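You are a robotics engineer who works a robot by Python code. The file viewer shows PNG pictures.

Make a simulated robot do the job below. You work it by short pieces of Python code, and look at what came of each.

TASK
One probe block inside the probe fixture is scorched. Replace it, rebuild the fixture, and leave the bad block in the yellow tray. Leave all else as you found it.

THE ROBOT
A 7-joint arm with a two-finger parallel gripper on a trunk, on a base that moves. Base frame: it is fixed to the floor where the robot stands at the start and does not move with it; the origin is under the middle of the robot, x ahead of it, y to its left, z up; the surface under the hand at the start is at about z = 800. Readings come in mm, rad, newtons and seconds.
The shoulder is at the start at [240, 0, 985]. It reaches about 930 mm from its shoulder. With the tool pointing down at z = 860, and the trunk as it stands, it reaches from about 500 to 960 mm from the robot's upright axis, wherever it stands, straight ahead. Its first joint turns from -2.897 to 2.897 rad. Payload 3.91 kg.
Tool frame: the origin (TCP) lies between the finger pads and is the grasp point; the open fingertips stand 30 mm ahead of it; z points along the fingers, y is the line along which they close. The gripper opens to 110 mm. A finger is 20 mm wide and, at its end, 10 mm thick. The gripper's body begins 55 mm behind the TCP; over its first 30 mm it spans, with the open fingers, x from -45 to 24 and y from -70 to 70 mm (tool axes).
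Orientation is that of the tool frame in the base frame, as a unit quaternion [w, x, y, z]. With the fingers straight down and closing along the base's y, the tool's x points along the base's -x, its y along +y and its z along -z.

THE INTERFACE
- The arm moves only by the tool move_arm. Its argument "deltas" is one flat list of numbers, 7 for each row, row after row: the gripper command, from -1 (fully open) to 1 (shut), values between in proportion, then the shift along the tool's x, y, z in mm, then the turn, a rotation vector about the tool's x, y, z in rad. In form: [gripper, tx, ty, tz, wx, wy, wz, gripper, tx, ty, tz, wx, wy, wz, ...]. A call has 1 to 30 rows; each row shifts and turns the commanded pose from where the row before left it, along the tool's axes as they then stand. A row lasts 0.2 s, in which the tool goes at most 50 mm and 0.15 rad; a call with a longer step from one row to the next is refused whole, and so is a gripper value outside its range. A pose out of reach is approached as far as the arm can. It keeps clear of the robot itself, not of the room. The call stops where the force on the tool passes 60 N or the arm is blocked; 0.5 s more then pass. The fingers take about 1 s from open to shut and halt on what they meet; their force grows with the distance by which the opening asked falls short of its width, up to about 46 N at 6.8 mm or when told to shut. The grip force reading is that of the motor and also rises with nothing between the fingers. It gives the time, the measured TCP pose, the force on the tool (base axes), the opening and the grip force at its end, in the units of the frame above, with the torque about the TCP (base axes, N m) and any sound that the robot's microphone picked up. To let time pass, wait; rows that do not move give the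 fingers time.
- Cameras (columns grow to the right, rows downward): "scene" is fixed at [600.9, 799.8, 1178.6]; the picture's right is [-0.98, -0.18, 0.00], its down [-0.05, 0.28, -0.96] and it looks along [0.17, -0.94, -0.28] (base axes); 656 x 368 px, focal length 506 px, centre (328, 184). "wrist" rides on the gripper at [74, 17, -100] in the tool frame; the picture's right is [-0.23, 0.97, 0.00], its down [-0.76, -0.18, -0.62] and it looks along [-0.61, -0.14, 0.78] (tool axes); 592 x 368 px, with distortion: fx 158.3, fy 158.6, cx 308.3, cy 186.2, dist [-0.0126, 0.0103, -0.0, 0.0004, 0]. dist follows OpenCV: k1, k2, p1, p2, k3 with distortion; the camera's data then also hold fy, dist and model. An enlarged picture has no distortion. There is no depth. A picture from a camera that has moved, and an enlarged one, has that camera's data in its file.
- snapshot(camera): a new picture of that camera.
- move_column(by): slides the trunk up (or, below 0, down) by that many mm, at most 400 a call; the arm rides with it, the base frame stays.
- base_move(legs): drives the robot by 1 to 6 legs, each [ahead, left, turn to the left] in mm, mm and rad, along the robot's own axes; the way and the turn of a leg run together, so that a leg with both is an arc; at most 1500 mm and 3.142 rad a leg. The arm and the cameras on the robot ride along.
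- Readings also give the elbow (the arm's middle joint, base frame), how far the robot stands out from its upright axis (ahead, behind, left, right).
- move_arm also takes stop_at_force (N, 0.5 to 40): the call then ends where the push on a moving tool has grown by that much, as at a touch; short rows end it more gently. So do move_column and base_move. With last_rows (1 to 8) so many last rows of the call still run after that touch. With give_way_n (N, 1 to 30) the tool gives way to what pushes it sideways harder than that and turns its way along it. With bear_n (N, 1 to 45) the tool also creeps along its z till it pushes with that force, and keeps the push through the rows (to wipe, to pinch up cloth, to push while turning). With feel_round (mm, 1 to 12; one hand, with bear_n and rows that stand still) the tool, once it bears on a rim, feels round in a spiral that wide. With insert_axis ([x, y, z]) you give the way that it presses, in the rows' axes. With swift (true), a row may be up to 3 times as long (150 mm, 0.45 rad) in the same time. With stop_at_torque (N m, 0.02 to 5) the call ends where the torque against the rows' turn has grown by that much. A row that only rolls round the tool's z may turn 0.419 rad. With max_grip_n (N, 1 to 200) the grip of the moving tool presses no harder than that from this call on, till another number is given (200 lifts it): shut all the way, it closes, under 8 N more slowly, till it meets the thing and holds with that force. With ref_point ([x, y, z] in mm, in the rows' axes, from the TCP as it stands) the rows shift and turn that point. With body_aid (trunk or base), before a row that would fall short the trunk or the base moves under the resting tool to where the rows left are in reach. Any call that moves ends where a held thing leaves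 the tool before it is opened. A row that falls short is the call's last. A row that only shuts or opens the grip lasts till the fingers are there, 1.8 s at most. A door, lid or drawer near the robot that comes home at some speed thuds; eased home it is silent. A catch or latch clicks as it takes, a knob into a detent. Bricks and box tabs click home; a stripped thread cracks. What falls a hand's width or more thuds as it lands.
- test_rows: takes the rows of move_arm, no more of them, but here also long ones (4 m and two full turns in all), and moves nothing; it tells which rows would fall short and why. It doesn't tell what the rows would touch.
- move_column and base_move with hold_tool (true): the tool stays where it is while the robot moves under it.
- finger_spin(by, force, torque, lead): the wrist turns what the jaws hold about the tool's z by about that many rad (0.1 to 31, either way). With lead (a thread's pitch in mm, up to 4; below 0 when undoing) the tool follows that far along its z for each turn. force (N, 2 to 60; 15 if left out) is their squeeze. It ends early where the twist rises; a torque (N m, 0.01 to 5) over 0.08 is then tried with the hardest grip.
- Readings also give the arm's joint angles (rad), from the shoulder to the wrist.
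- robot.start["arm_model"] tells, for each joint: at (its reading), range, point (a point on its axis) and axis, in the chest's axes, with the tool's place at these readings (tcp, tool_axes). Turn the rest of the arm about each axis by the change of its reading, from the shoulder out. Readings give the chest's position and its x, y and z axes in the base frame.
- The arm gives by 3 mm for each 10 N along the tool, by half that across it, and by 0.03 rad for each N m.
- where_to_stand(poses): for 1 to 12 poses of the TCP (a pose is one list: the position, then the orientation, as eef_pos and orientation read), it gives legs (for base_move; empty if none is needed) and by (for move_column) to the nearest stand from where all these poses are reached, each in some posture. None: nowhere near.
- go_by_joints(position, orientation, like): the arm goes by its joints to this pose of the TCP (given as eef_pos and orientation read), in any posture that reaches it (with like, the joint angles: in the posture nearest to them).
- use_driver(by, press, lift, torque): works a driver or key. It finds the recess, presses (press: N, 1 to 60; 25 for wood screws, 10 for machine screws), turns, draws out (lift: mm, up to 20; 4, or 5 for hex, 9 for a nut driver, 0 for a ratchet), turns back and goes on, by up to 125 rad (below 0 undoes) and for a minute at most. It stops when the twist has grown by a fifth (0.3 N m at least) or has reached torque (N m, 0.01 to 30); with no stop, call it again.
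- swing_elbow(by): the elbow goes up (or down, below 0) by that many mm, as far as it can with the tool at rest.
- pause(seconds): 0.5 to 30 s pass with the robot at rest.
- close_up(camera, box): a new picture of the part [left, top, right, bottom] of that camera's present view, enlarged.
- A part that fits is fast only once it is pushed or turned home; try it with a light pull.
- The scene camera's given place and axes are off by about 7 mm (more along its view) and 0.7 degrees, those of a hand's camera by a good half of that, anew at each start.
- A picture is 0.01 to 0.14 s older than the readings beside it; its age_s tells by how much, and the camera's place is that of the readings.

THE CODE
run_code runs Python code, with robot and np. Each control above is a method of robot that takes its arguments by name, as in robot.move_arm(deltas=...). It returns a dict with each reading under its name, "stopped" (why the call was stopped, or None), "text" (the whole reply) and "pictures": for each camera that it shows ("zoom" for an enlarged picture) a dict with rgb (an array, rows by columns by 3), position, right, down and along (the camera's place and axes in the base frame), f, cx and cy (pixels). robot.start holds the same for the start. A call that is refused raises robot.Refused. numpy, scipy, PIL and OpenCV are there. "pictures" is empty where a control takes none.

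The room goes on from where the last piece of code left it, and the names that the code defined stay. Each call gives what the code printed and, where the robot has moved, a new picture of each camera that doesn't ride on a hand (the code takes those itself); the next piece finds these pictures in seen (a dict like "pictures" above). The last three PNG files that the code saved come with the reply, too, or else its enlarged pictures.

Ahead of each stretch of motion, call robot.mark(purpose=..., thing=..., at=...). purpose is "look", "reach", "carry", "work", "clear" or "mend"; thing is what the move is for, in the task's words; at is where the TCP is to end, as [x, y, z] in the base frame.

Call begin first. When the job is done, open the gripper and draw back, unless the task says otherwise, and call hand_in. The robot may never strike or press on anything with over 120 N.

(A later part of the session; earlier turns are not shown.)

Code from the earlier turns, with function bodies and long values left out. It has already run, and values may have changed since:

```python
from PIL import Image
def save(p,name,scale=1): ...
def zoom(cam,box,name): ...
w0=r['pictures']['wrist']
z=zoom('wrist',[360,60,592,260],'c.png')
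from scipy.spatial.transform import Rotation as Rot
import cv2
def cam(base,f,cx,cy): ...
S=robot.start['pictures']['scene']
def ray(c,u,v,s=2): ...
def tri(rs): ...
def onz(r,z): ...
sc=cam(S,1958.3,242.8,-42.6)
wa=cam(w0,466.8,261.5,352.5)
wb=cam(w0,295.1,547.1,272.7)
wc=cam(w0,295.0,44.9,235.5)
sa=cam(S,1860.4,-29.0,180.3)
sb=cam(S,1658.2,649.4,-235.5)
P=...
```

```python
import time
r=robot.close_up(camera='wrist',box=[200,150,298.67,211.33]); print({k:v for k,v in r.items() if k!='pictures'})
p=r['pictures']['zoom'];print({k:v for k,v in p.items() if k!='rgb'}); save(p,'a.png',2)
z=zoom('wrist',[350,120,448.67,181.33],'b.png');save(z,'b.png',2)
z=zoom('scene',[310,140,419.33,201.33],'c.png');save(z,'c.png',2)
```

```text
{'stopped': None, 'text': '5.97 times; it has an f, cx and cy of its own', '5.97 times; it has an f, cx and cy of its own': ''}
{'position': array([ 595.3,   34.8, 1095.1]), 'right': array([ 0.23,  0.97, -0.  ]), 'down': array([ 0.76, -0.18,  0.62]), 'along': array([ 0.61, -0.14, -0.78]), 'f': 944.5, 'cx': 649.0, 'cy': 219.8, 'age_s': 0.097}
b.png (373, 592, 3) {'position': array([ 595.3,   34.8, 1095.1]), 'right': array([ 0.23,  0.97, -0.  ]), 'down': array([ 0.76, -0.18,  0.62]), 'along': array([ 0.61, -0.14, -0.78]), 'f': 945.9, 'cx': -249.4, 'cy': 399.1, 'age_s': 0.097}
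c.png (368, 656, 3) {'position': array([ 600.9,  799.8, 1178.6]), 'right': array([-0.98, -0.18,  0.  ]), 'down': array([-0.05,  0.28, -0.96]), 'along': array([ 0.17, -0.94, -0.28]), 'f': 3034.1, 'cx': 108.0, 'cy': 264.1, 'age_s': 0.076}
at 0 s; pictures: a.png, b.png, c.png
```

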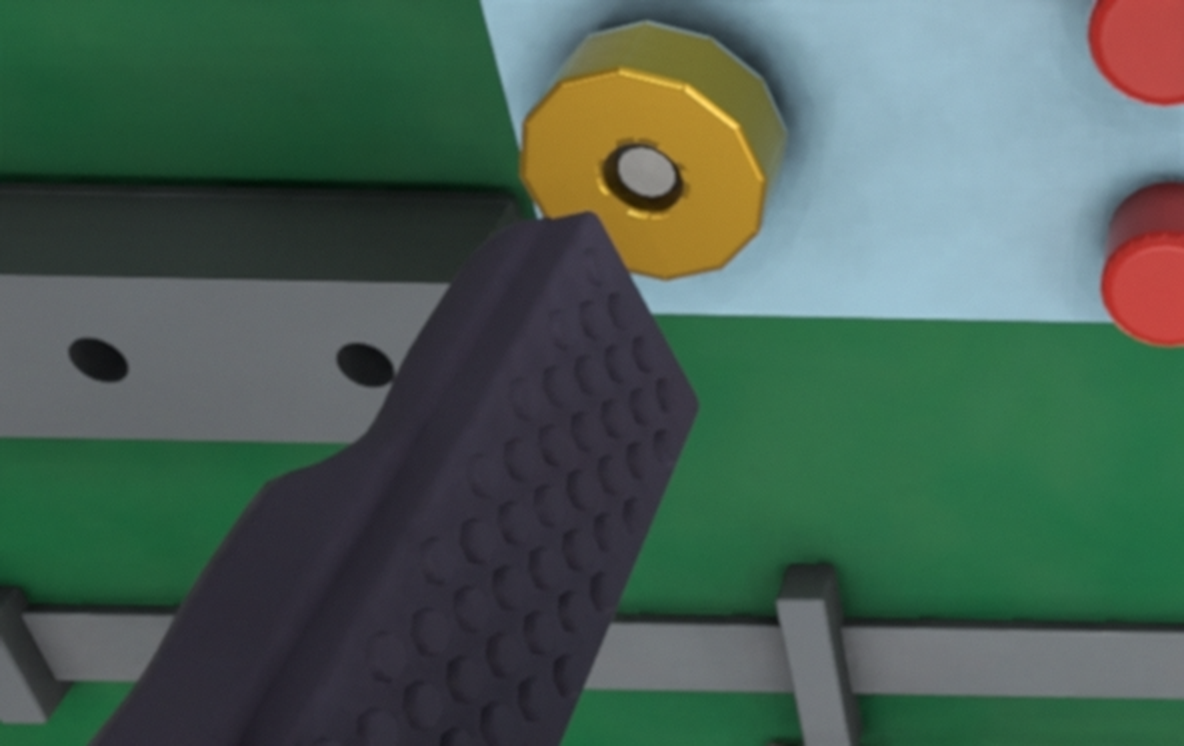

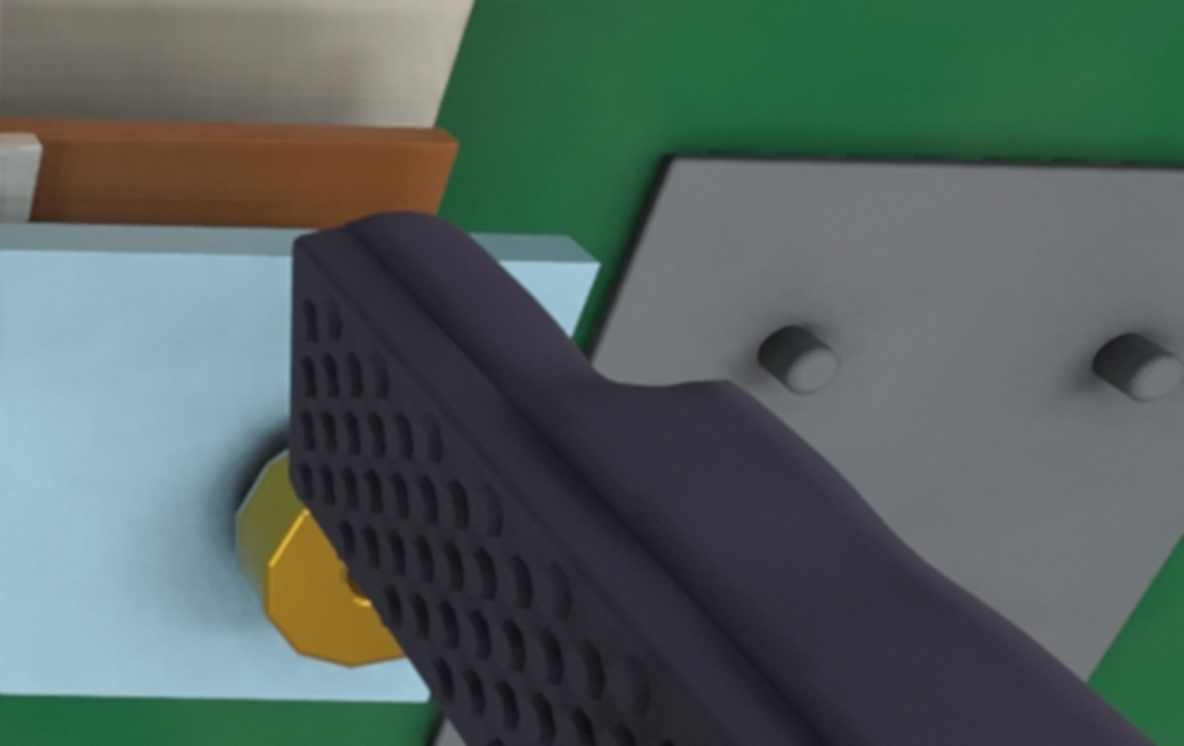

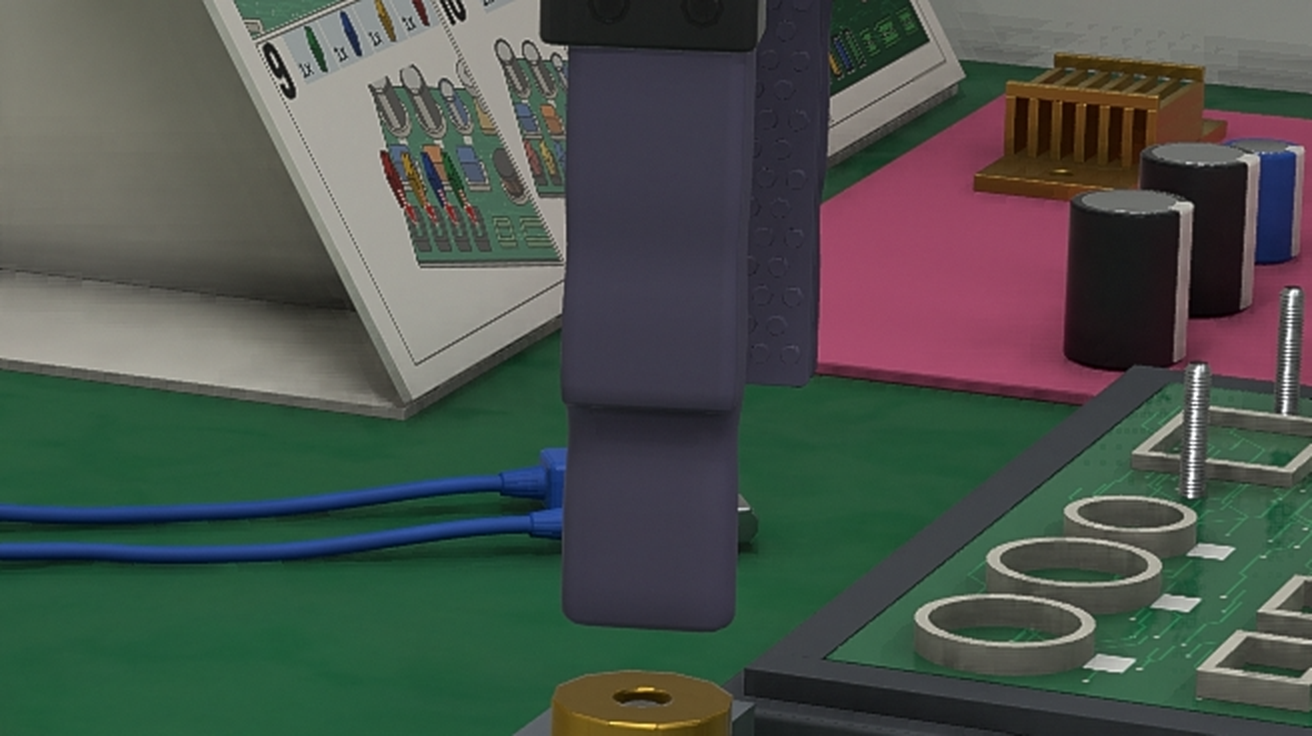

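```python
import pickle
def q2R(q): return Rot.from_quat([q[1],q[2],q[3],q[0]]).as_matrix()
def R2q(R):
    q=Rot.from_matrix(R).as_quat(); return [q[3],q[0],q[1],q[2]]
def Rc(c): return np.array([c['right'],c['down'],c['along']]).T
def proj(c,X,s=2):
    x=(np.array(X,float)-c['position'])@Rc(c); return s*np.stack([c['f']*x[...,0]/x[...,2]+c['cx'],c['f']*x[...,1]/x[...,2]+c['cy']],-1)
last=robot.start
ST={}
def mosaic(camname,region=None,k=6):
    W,H,f0,cx0,cy0=(592,368,158.3,308.3,186.2) if camname=='wrist' else (656,368,506,328,184)
    if region is None: region=[0,0,W,H]
    bw,bh=W/k,H/k; F=f0*k
    l,t,r_,b=region
    ox=(cx0-l)*k; oy=(cy0-t)*k
    out=np.zeros((int((b-t)*k),int((r_-l)*k),3),np.uint8)
    nx=int(np.ceil((r_-l-bw)/(bw*0.9)))+1; ny=int(np.ceil((b-t-bh)/(bh*0.9)))+1
    for y in np.linspace(t,b-bh,max(ny,1)):
        for x in np.linspace(l,r_-bw,max(nx,1)):
            x=min(max(x,0),W-bw); y=min(max(y,0),H-bh)
            p=robot.close_up(camera=camname,box=[float(x),float(y),float(x+bw),float(y+bh)])['pictures']['zoom']
            a=F/p['f']
            M=np.array([[a,0,a*(0.5-p['cx'])+ox-0.5],[0,a,a*(0.5-p['cy'])+oy-0.5]])
            im=cv2.warpAffine(p['rgb'],M,(out.shape[1],out.shape[0]),flags=cv2.INTER_CUBIC,borderMode=cv2.BORDER_REPLICATE)
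            m=np.zeros(p['rgb'].shape[:2],np.uint8); m[1:-1,1:-1]=255
            m=cv2.warpAffine(m,M,(out.shape[1],out.shape[0]),flags=cv2.INTER_NEAREST)>0
            out[m]=im[m]
    c=cam(p,F,ox,oy); c['rgb']=out; c['name']=camname
    c['tp']=np.array(last['eef_pos']); c['tR']=q2R(last['orientation']); c['width']=last['width']
    return c
t=time.time()
ST['w0']=mosaic('wrist',[0,0,592,260]); print(time.time()-t)
ST['s0']=mosaic('scene',[100,130,520,368]); print(time.time()-t)
Image.fromarray(ST['w0']['rgb']).resize((1776,780),Image.LANCZOS).save('a.png')
fa=cam(w0,944.5,649.0,219.8); fb=cam(w0,945.9,-249.4,399.1); fs=cam(S,3034.1,108.0,264.1)
T=lambda x: np.array(last['eef_pos'])+q2R(last['orientation'])@np.array(x,float)
for pos in (w0['position'],T([74,17,-100])):
    fa['position']=fb['position']=np.array(pos)
    print(proj(fa,[T([10,-55,30]),T([-10,-55,30])]),proj(fb,[T([10,55,30]),T([-10,55,30])]))
print(proj(fs,[T([10,65,30]),T([-10,65,30]),T([10,-55,30])]))
```

```text
51.37836265563965
74.05609250068665
[[560.48 167.58]
 [668.42 364.38]] [[177.9  220.19]
 [180.55 463.54]]
[[602.67 192.52]
 [707.43 387.41]] [[224.55 248.18]
 [223.34 489.14]]
[[823.63 550.8 ]
 [662.32 542.45]
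 [896.59 313.03]]
at 0 s; pictures: a.png
```

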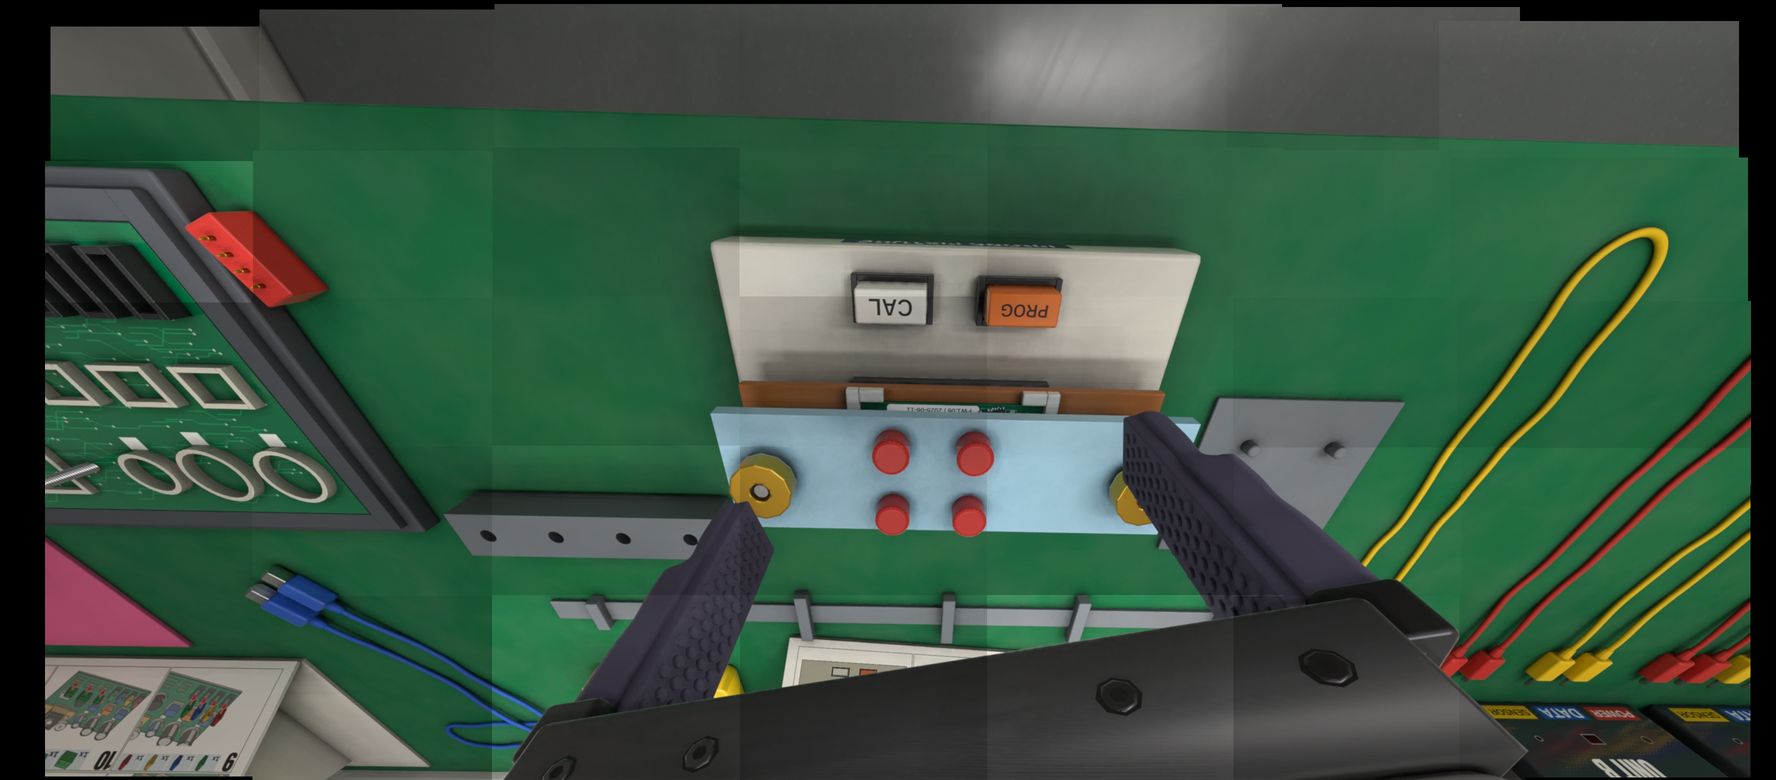

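```python
def Rz(a_deg):
    a=np.radians(a_deg); u=np.array([np.cos(a),np.sin(a),0]); v=np.array([-np.sin(a),np.cos(a),0])
    return np.array([v,u,[0,0,-1]]).T     # tool x=v, y=u, z=down
def yaw_of(R): return np.degrees(np.arctan2(R[1,1],R[0,1]))
G=lambda w: float(np.clip(1-2*w/110,-1,1))
gcur=-1.0
LOG=[]
def note(r):
    global last
    last=r; LOG.append({k:v for k,v in r.items() if k!='pictures'})
    R=q2R(r['orientation'])
    extra=[k for k in r if k not in('stopped','t','eef_pos','orientation','ft_force','ft_torque','width','grasp_force','joint angles','elbow','trunk travel left (down, up)','robot x, y, heading','stands out','chest position','chest axes','text','pictures')]
    print('t',r['t'],'p',r['eef_pos'],'yaw %.2f'%yaw_of(R),'tilt',np.round(np.degrees(R[:2,2]),2),'F',r['ft_force'],'T',r['ft_torque'],'w',r['width'],'gf',r['grasp_force'],'q7',r['joint angles'][6],'stop',r['stopped'],{k:r[k] for k in extra} if extra else '')
    return r
def cur(): return np.array(last['eef_pos'],float),q2R(last['orientation'])
def rounded(pts,rad):
    pts=[np.array(p,float) for p in pts]; out=[pts[0]]
    for i in range(1,len(pts)-1):
        a,b,c=pts[i-1:i+2]; r=rad[i-1] if hasattr(rad,'__len__') else rad
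        la,lc=np.linalg.norm(b-a),np.linalg.norm(c-b)
        if la<1e-6 or lc<1e-6: continue
        ra=min(r,la*(1 if i==1 else .5)); rc=min(r,lc*(1 if i==len(pts)-2 else .5))
        p0=b+(a-b)/la*ra; p2=b+(c-b)/lc*rc
        for t in np.linspace(0,1,15): out.append((1-t)**2*p0+2*t*(1-t)*b+t*t*p2)
    out.append(pts[-1]); return np.array(out)
def plan(pts,R=None,w=None,v=200,acc=350,rad=25,rspan=(0,1),gspan=(0,1),v0=None,v1=None,start=None):
    """rows along a rounded polyline; v0=(len,speed) slow first stretch, v1 slow last stretch"""
    p0,R0=cur() if start is None else start
    R1=R0 if R is None else R; g0=gcur; g1=g0 if w is None else G(w)
    path=rounded([p0]+list(pts),rad); s=np.r_[0,np.cumsum(np.linalg.norm(np.diff(path,axis=0),axis=1))]; L=max(s[-1],1e-6)
    rv=Rot.from_matrix(R0.T@R1).as_rotvec(); ang=np.linalg.norm(rv)
    ss=np.linspace(0,L,801); vm=np.full(801,float(v))
    if ang>1e-4:
        m=(ss>=rspan[0]*L)&(ss<=rspan[1]*L); vm[m]=np.minimum(vm[m],0.68*L*(rspan[1]-rspan[0])/ang)
    if v0: vm[ss<=v0[0]]=np.minimum(vm[ss<=v0[0]],v0[1])
    if v1: vm[ss>=L-v1[0]]=np.minimum(vm[ss>=L-v1[0]],v1[1])
    ds=L/800; vm[0]=vm[-1]=0
    for i in range(1,801): vm[i]=min(vm[i],np.sqrt(vm[i-1]**2+2*acc*ds))
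    for i in range(799,-1,-1): vm[i]=min(vm[i],np.sqrt(vm[i+1]**2+2*acc*ds))
    tt=np.r_[0,np.cumsum(2*ds/(vm[1:]+vm[:-1]))]; n=max(1,int(np.ceil(tt[-1]/0.2)))
    sk=np.interp(np.linspace(0,tt[-1],n+1),tt,ss)[1:]
    rows=[]; pp,Rp=p0,R0
    for x in sk:
        p=np.array([np.interp(x,s,path[:,i]) for i in range(3)])
        fr=np.clip((x/L-rspan[0])/(rspan[1]-rspan[0]),0,1); fg=np.clip((x/L-gspan[0])/(gspan[1]-gspan[0]),0,1)
        Rk=R0@Rot.from_rotvec(rv*fr).as_matrix()
        rows.append([g0+(g1-g0)*fg,*(Rp.T@(p-pp)),*Rot.from_matrix(Rp.T@Rk).as_rotvec()]); pp,Rp=p,Rk
    return rows
def run(rows,**kw):
    global gcur
    assert len(rows)<=30,len(rows)
    r=robot.move_arm(deltas=[float(x) for row in rows for x in row],**kw); gcur=float(rows[-1][0]); return note(r)
def go(pts,kw={},**a): return run(plan(pts,**a),**kw)
def mark(purpose,thing,at): robot.mark(purpose=purpose,thing=thing,at=[float(x) for x in at])
tgt=[694,-71,972]
rows=plan([[685,-40,990],tgt],R=Rz(-13.3),w=52)
print(len(rows),robot.test_rows(deltas=[float(x) for r_ in rows for x in r_])['text'])
mark('reach','right nut of the probe fixture',tgt)
r=run(rows); print(r['text'])
```

```text
14 every row is in reach
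t 3.2 p [693.7, -70.7, 972.3] yaw -13.40 tilt [-0.23  0.11] F [0.5, 0.0, 0.2] T [0.01, 0.0, -0.01] w 52.3 gf 0.0 q7 -0.606 stop None {"joints allow a turn about the tool's z of": [3.665, -2.443]}
t: 3.2
eef_pos: [693.7, -70.7, 972.3]
orientation: [-0.002, 0.785, 0.62, -0.001]
ft_force: [0.5, 0.0, 0.2]
ft_torque: [0.01, 0.0, -0.01]
width: 52.3
grasp_force: 0.0
joint angles: [1.147, 1.969, -1.367, 1.817, -1.131, 1.66, -0.606]
elbow: [404.5, -284.2, 1130.2]
joints allow a turn about the tool's z of: [3.665, -2.443]
trunk travel left (down, up): [-500.0, 182.0]
robot x, y, heading: [-4.0, -0.6, 0.0]
stands out: [754.0, 340.0, 340.0, 361.0]
chest position: [139.8, 0.3, 984.1]
chest axes: [[1.0, 0.0, 0.0001], [0.0, 1.0, -0.0001], [-0.0001, 0.0001, 1.0]]
at 3 s; pictures: scene
```

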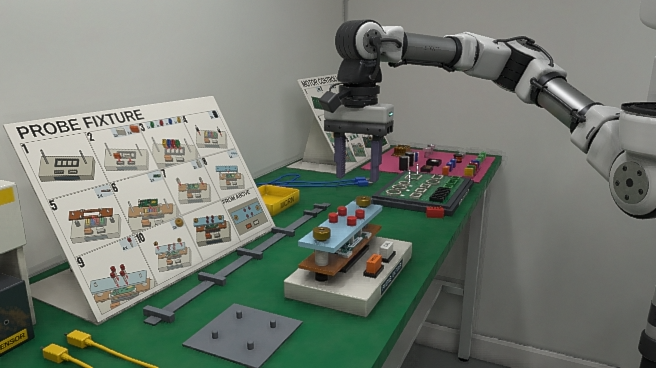

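```python
ST['w1']=mosaic('wrist',[0,0,592,260])
ST['s1']=mosaic('scene',[305,115,415,225])
for k in('w0','w1'):
    c=ST[k]; print(c['tR'].T@(c['position']-c['tp']), (c['tR'].T@Rc(c)).T.round(4).tolist())
Image.fromarray(ST['w1']['rgb']).resize((1776,780),Image.LANCZOS).save('a.png')
save(ST['s1'],'b.png',1.5)
```

```text
[  71.7   19.9 -101.2] [[-0.2278, 0.9737, 0.0004], [-0.7606, -0.1777, -0.6245], [-0.6081, -0.1425, 0.781]]
[  74.33   17.34 -100.51] [[-0.2273, 0.9739, -0.0016], [-0.7606, -0.1786, -0.6242], [-0.6082, -0.1407, 0.7813]]
at 3 s; pictures: a.png, b.png
```

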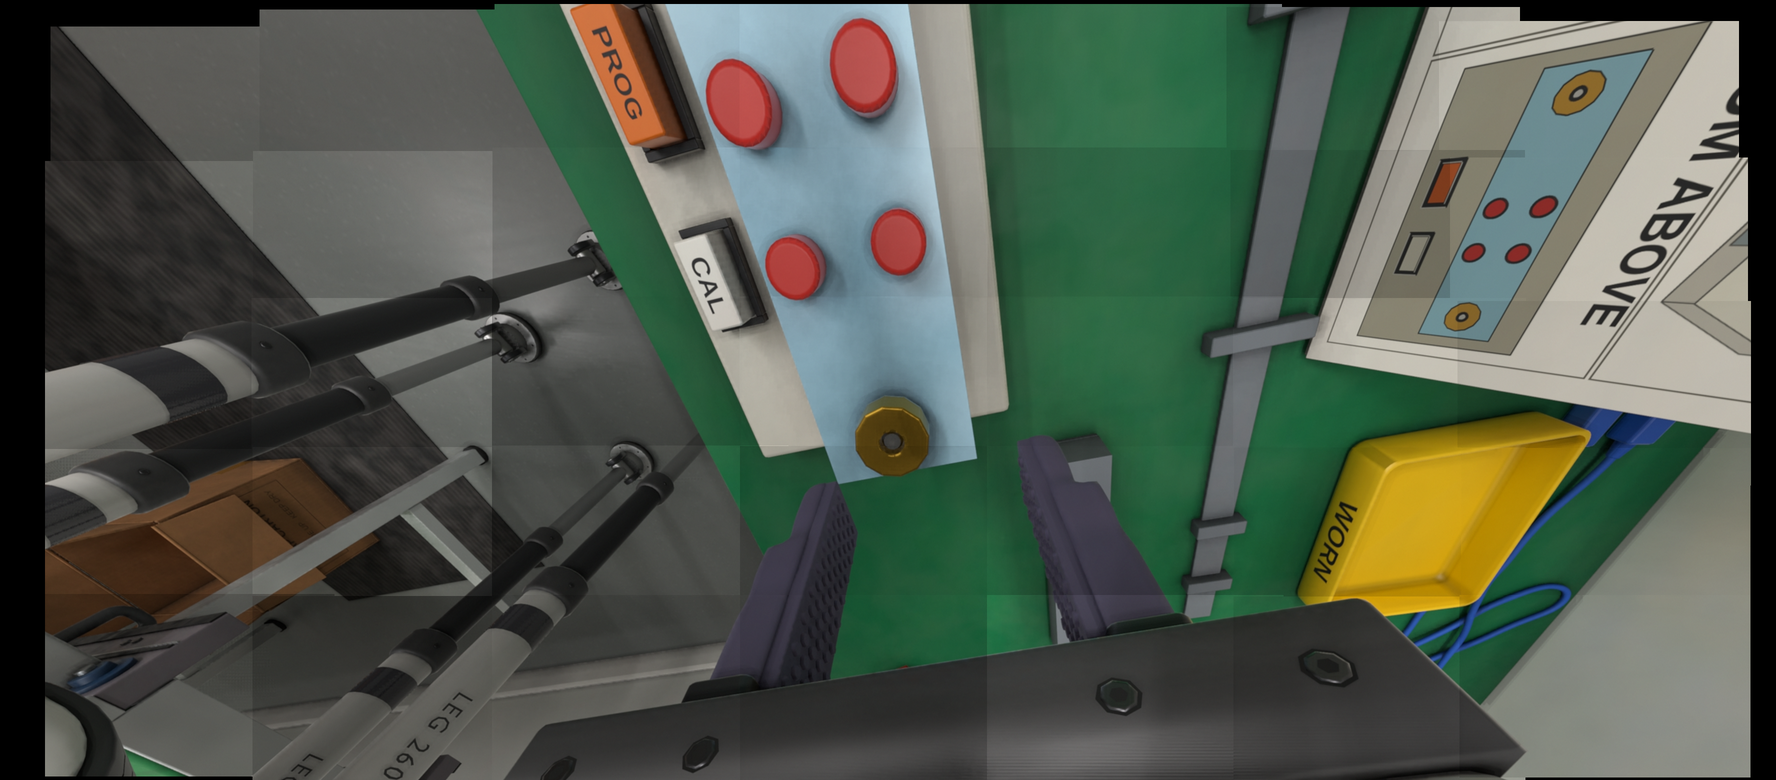

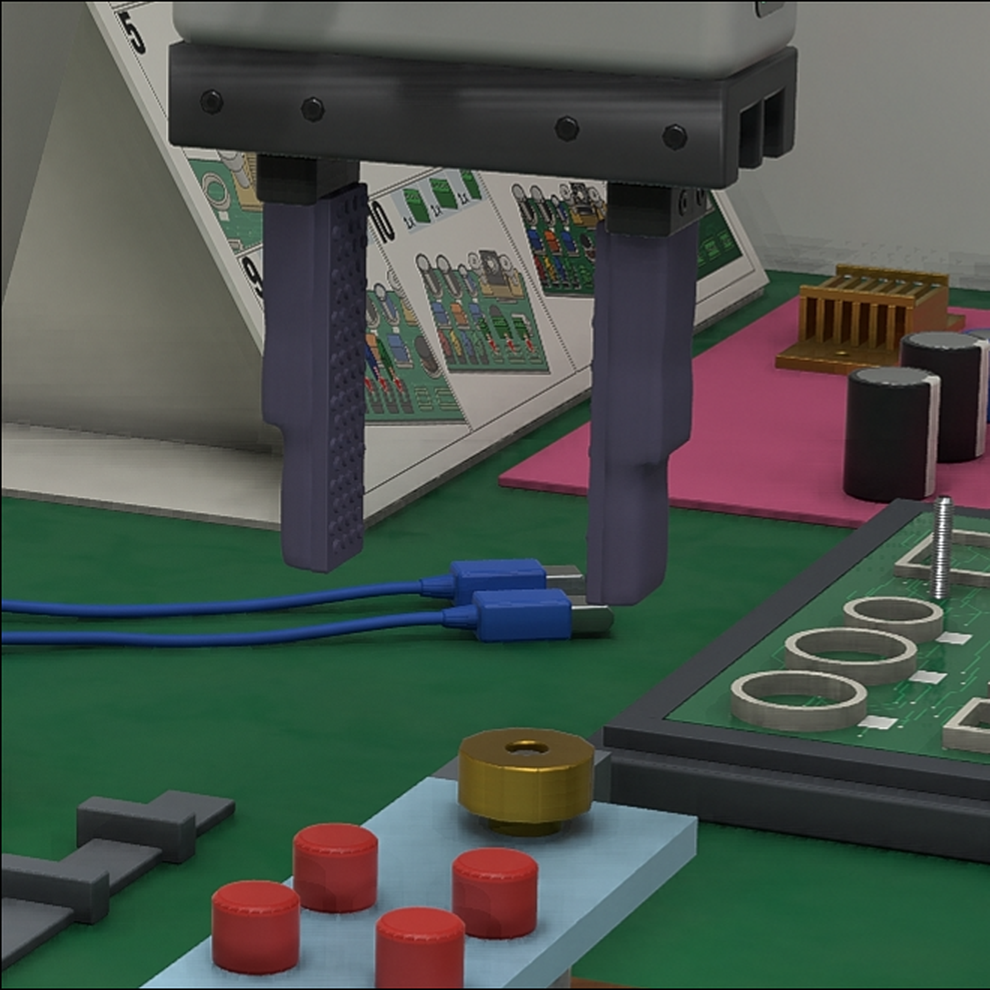

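```python
from PIL import ImageDraw
def sheet(items,name,half=40,k=3,cols=6):
    # items: (station,label,u,v) mosaic px. cell shows ticks every 10 px, centre cross
    n=len(items); rows=(n+cols-1)//cols; cs=2*half*k
    im=Image.new('RGB',(cols*cs,rows*cs))
    for i,(s,l,u,v) in enumerate(items):
        M=np.array([[k,0,k*(0.5-u)+cs/2-0.5],[0,k,k*(0.5-v)+cs/2-0.5]])
        a=cv2.warpAffine(ST[s]['rgb'],M,(cs,cs),flags=cv2.INTER_CUBIC)
        a=(255*(a/255.)**0.7).astype(np.uint8)
        c=Image.fromarray(a); d=ImageDraw.Draw(c); m=cs/2
        for a_,b_ in((4,14),(-14,-4)):
            d.line([m+a_,m,m+b_,m],fill=(255,0,255)); d.line([m,m+a_,m,m+b_],fill=(255,0,255))
        d.text((3,3),f'{s} {l}',fill=(255,255,0)); d.rectangle([0,0,cs-1,cs-1],outline=(0,0,0))
        im.paste(c,((i%cols)*cs,(i//cols)*cs))
    im.save(name)
def crop(s,box,name,k=1,marks=None,gamma=0.8):
    a=ST[s]['rgb'][box[1]:box[3],box[0]:box[2]]; a=(255*(a/255.)**gamma).astype(np.uint8)
    im=Image.fromarray(a).resize((int(a.shape[1]*k),int(a.shape[0]*k)),Image.LANCZOS)
    if marks is not None:
        d=ImageDraw.Draw(im)
        for u,v in marks:
            x,y=(u-box[0])*k,(v-box[1])*k; d.ellipse([x-1.2,y-1.2,x+1.2,y+1.2],fill=(255,0,255))
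    im.save(name)
def conv(c,u,v,s): 
    p,d=ray(c,u,v); return proj(ST[s],ST[s]['position']+d,1)
OBS={}
def ob(n,s,u,v): OBS[(n,s)]=np.array([u,v],float)
for n,(u,v) in dict(nutR=(892,441),pinFR=(793,268),pinBR=(898,242),pinFL=(737,103),pinBL=(863,66),blueFR=(838,484),blueBR=(977,459),bar3a=(1211,345),bar3b=(1210,358),bar5a=(1199,529)).items(): ob(n,'w1',2*u,2*v)
for n,(u,v) in dict(nutR=(760,492),pinFR=(890,455),pinBR=(892,519),pinFL=(975,457),pinBL=(969,520),blueFR=(710,413),blueFL=(1201,424),brownFR=(739,384),brownFL=(1165,393),pegplFR=(1220,398),pegplFL=(1405,402),pegFR=(1251,450),pegFL=(1338,452)).items(): ob(n,'w0',2*u,2*v)
for n,(c,u,v) in dict(nutR=(sc,760,24),nutL=(sc,437,268),pinFR=(sc,733,122),pinFL=(sc,668,175),pinBR=(sc,596,101),pinBL=(sc,527,152),blueFR=(sc,907,86),blueBR=(sc,676,49),blueFL=(sc,530,410),blueBL=(sc,255,357),brownFR=(sc,900,238),brownFL=(sc,528,601),brownBL=(sc,258,541),pegplFR=(sb,1131,430),pegplFL=(sb,840,735),pegplBL=(sb,343,580),pegplBR=(sb,686,312),pegFR=(sb,938,424),pegFL=(sb,790,562),pegBR=(sb,716,364),pegBL=(sb,557,495)).items(): ob(n,'s0',*conv(c,u,v,'s0'))
sheet([(s,n,*uv) for (n,s),uv in OBS.items() if s!='s0'],'a.png')
sheet([(s,n,*uv) for (n,s),uv in OBS.items() if s=='s0'],'b.png')
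```

```text
at 3 s; pictures: a.png, b.png
```

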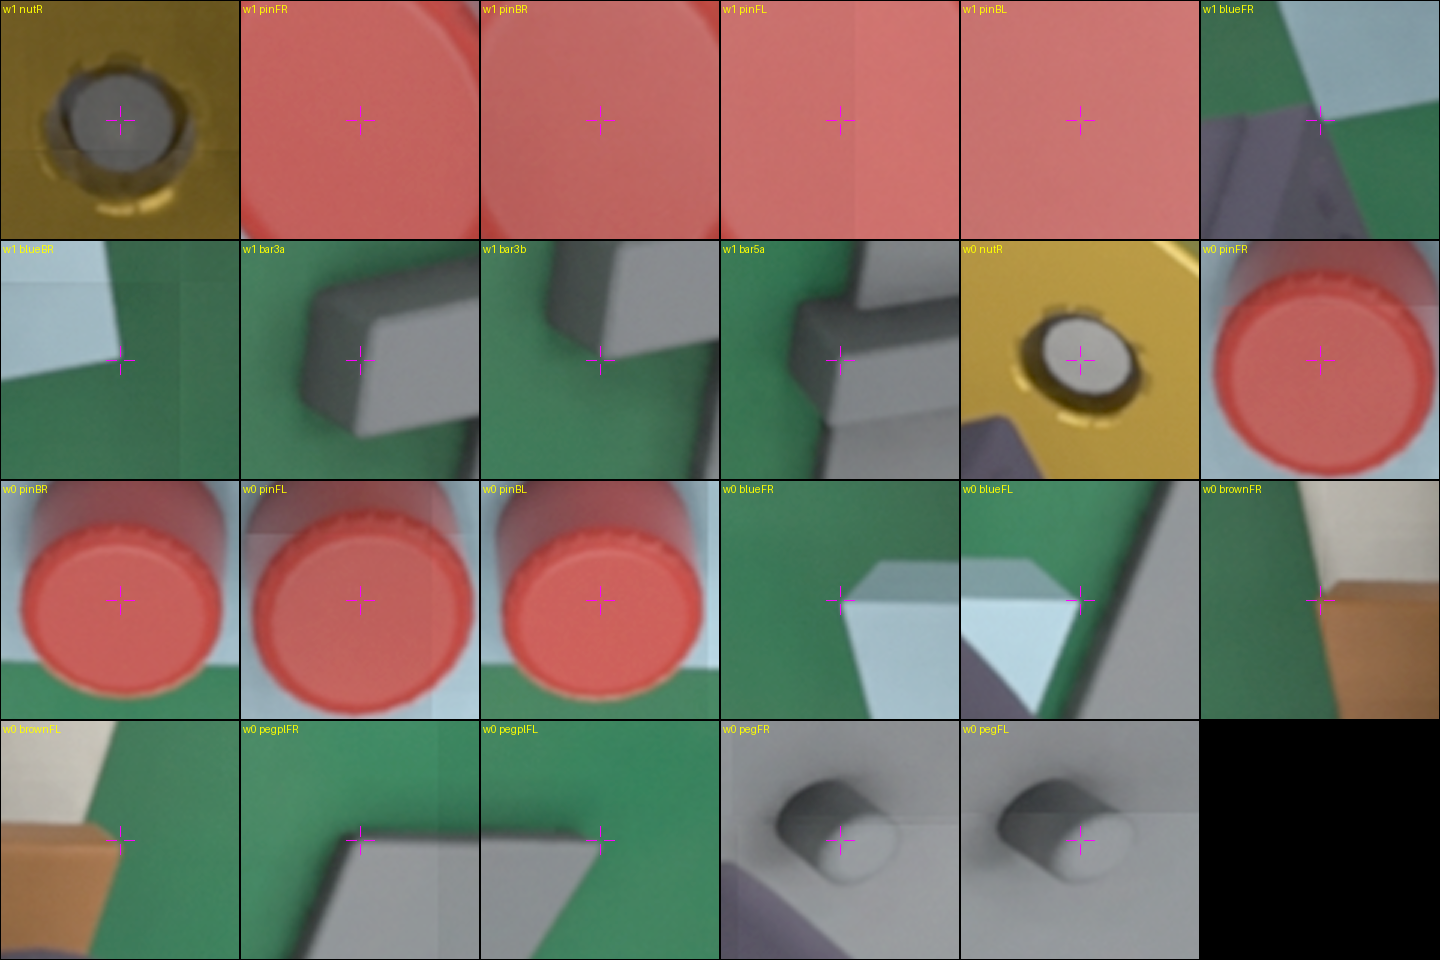

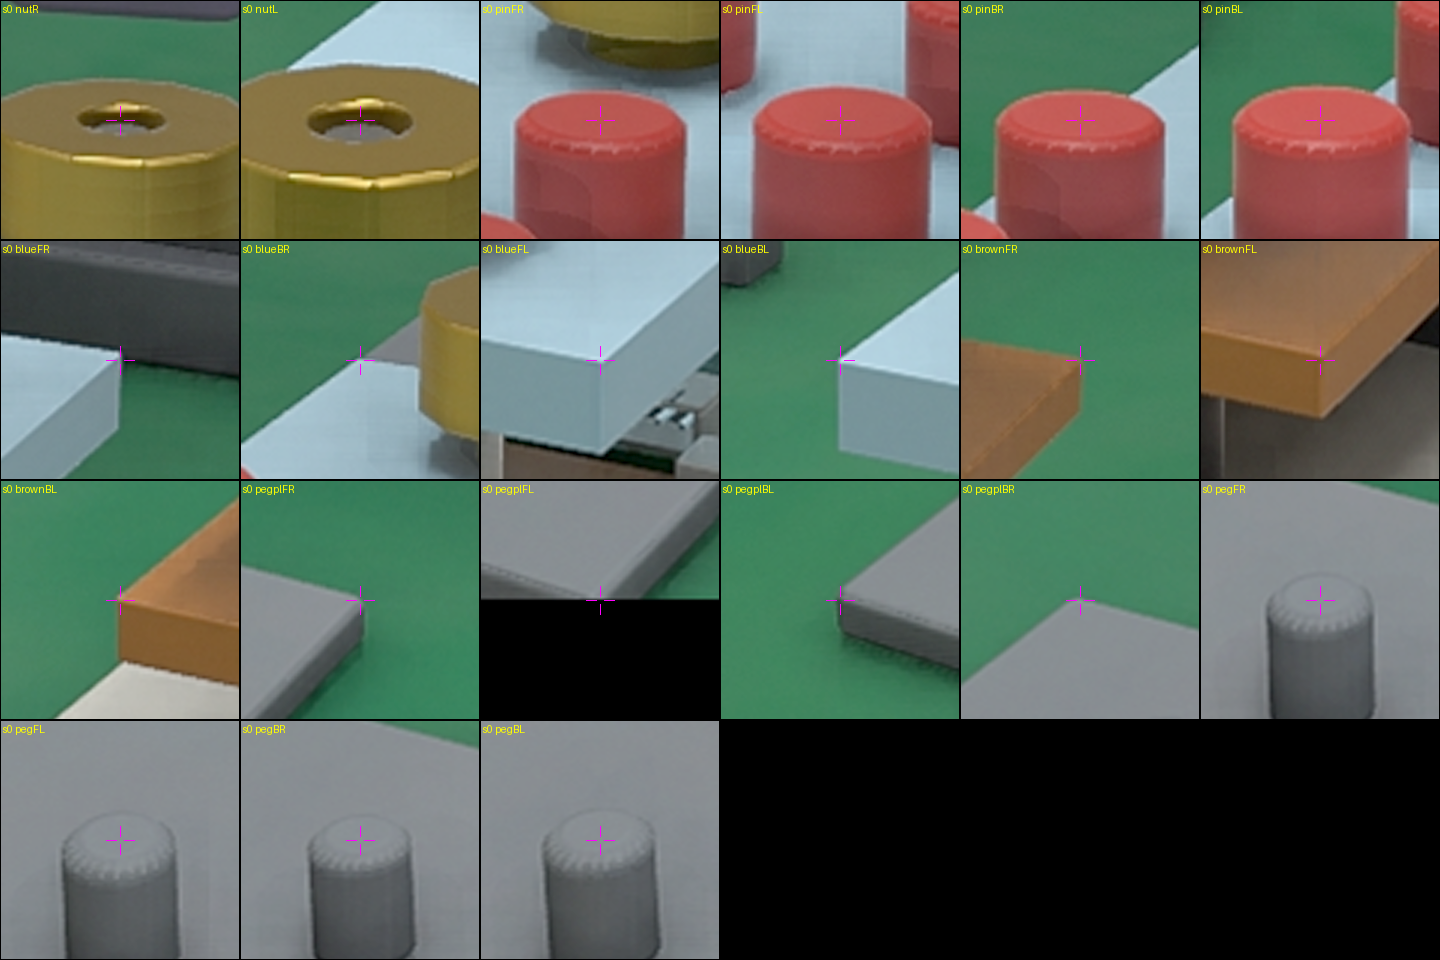

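```python
def adj(s,**k):
    for n,d in k.items(): OBS[(n,s)]=OBS[(n,s)]+np.array(d,float)
adj('w1',nutR=(0,4),blueBR=(0,-1),bar3a=(4.5,-13.5),bar3b=(.5,-.5),bar5a=(0,-3))
adj('w0',nutR=(0,1.5),pinFR=(1.3,5.5),pinBR=(.5,4.5),pinFL=(.5,6),pinBL=(.7,5.5),blueFR=(0,.5),brownFL=(0,1),pegplFR=(-1,0),pegplFL=(0,.5),pegFR=(6.5,3),pegFL=(5,2.5))
adj('s0',pinFR=(0,-.7),pinFL=(0,-.7),pinBR=(0,-.7),pinBL=(0,-.7),blueFR=(.5,-2),brownFL=(0,-1),pegFR=(0,-1.5),pegFL=(0,-1.5),pegBR=(0,-1.5),pegBL=(0,-1.5))
del OBS[('pegplFL','s0')]
for n,(u,v) in dict(T_s1=(1327,667),T_s2=(1118,697),T_s3=(701,753),T_s4=(559,771)).items(): ob(n,'w1',2*u,2*v)
for n,(u,v) in dict(T_s1=(211,101),T_s2=(312,109),T_s3=(566,128),T_s4=(674,135)).items(): ob(n,'s1',u/1.5,v/1.5)
sheet([(s,n,*uv) for (n,s),uv in OBS.items() if s=='w1' and n[:3] in('pin','T_s')],'a.png',half=110,k=1.5,cols=4)
crop('w1',[1500,800,2300,1250],'b.png',2)
crop('s1',[150,270,480,430],'c.png',4)
```

```text
Traceback (most recent call last):
  File "code12", line 10, in <module>
    sheet([(s,n,*uv) for (n,s),uv in OBS.items() if s=='w1' and n[:3] in('pin','T_s')],'a.png',half=110,k=1.5,cols=4)
    ~~~~~^^^^^^^^^^^^^^^^^^^^^^^^^^^^^^^^^^^^^^^^^^^^^^^^^^^^^^^^^^^^^^^^^^^^^^^^^^^^^^^^^^^^^^^^^^^^^^^^^^^^^^^^^^^^
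  File "code11", line 6, in sheet
    im=Image.new('RGB',(cols*cs,rows*cs))
TypeError: 'float' object cannot be interpreted as an integer
at 3 s; pictures: none, as the robot has not moved
```

```python
sheet([(s,n,*uv) for (n,s),uv in OBS.items() if s=='w1' and n[:3] in('pin','T_s')]+[(s,n,*uv) for (n,s),uv in OBS.items() if s=='s1'],'a.png',half=100,k=2,cols=4)
crop('w1',[1500,800,2300,1250],'b.png',2)
crop('s1',[150,270,480,430],'c.png',4)
```

```text
at 3 s; pictures: a.png, b.png, c.png
```

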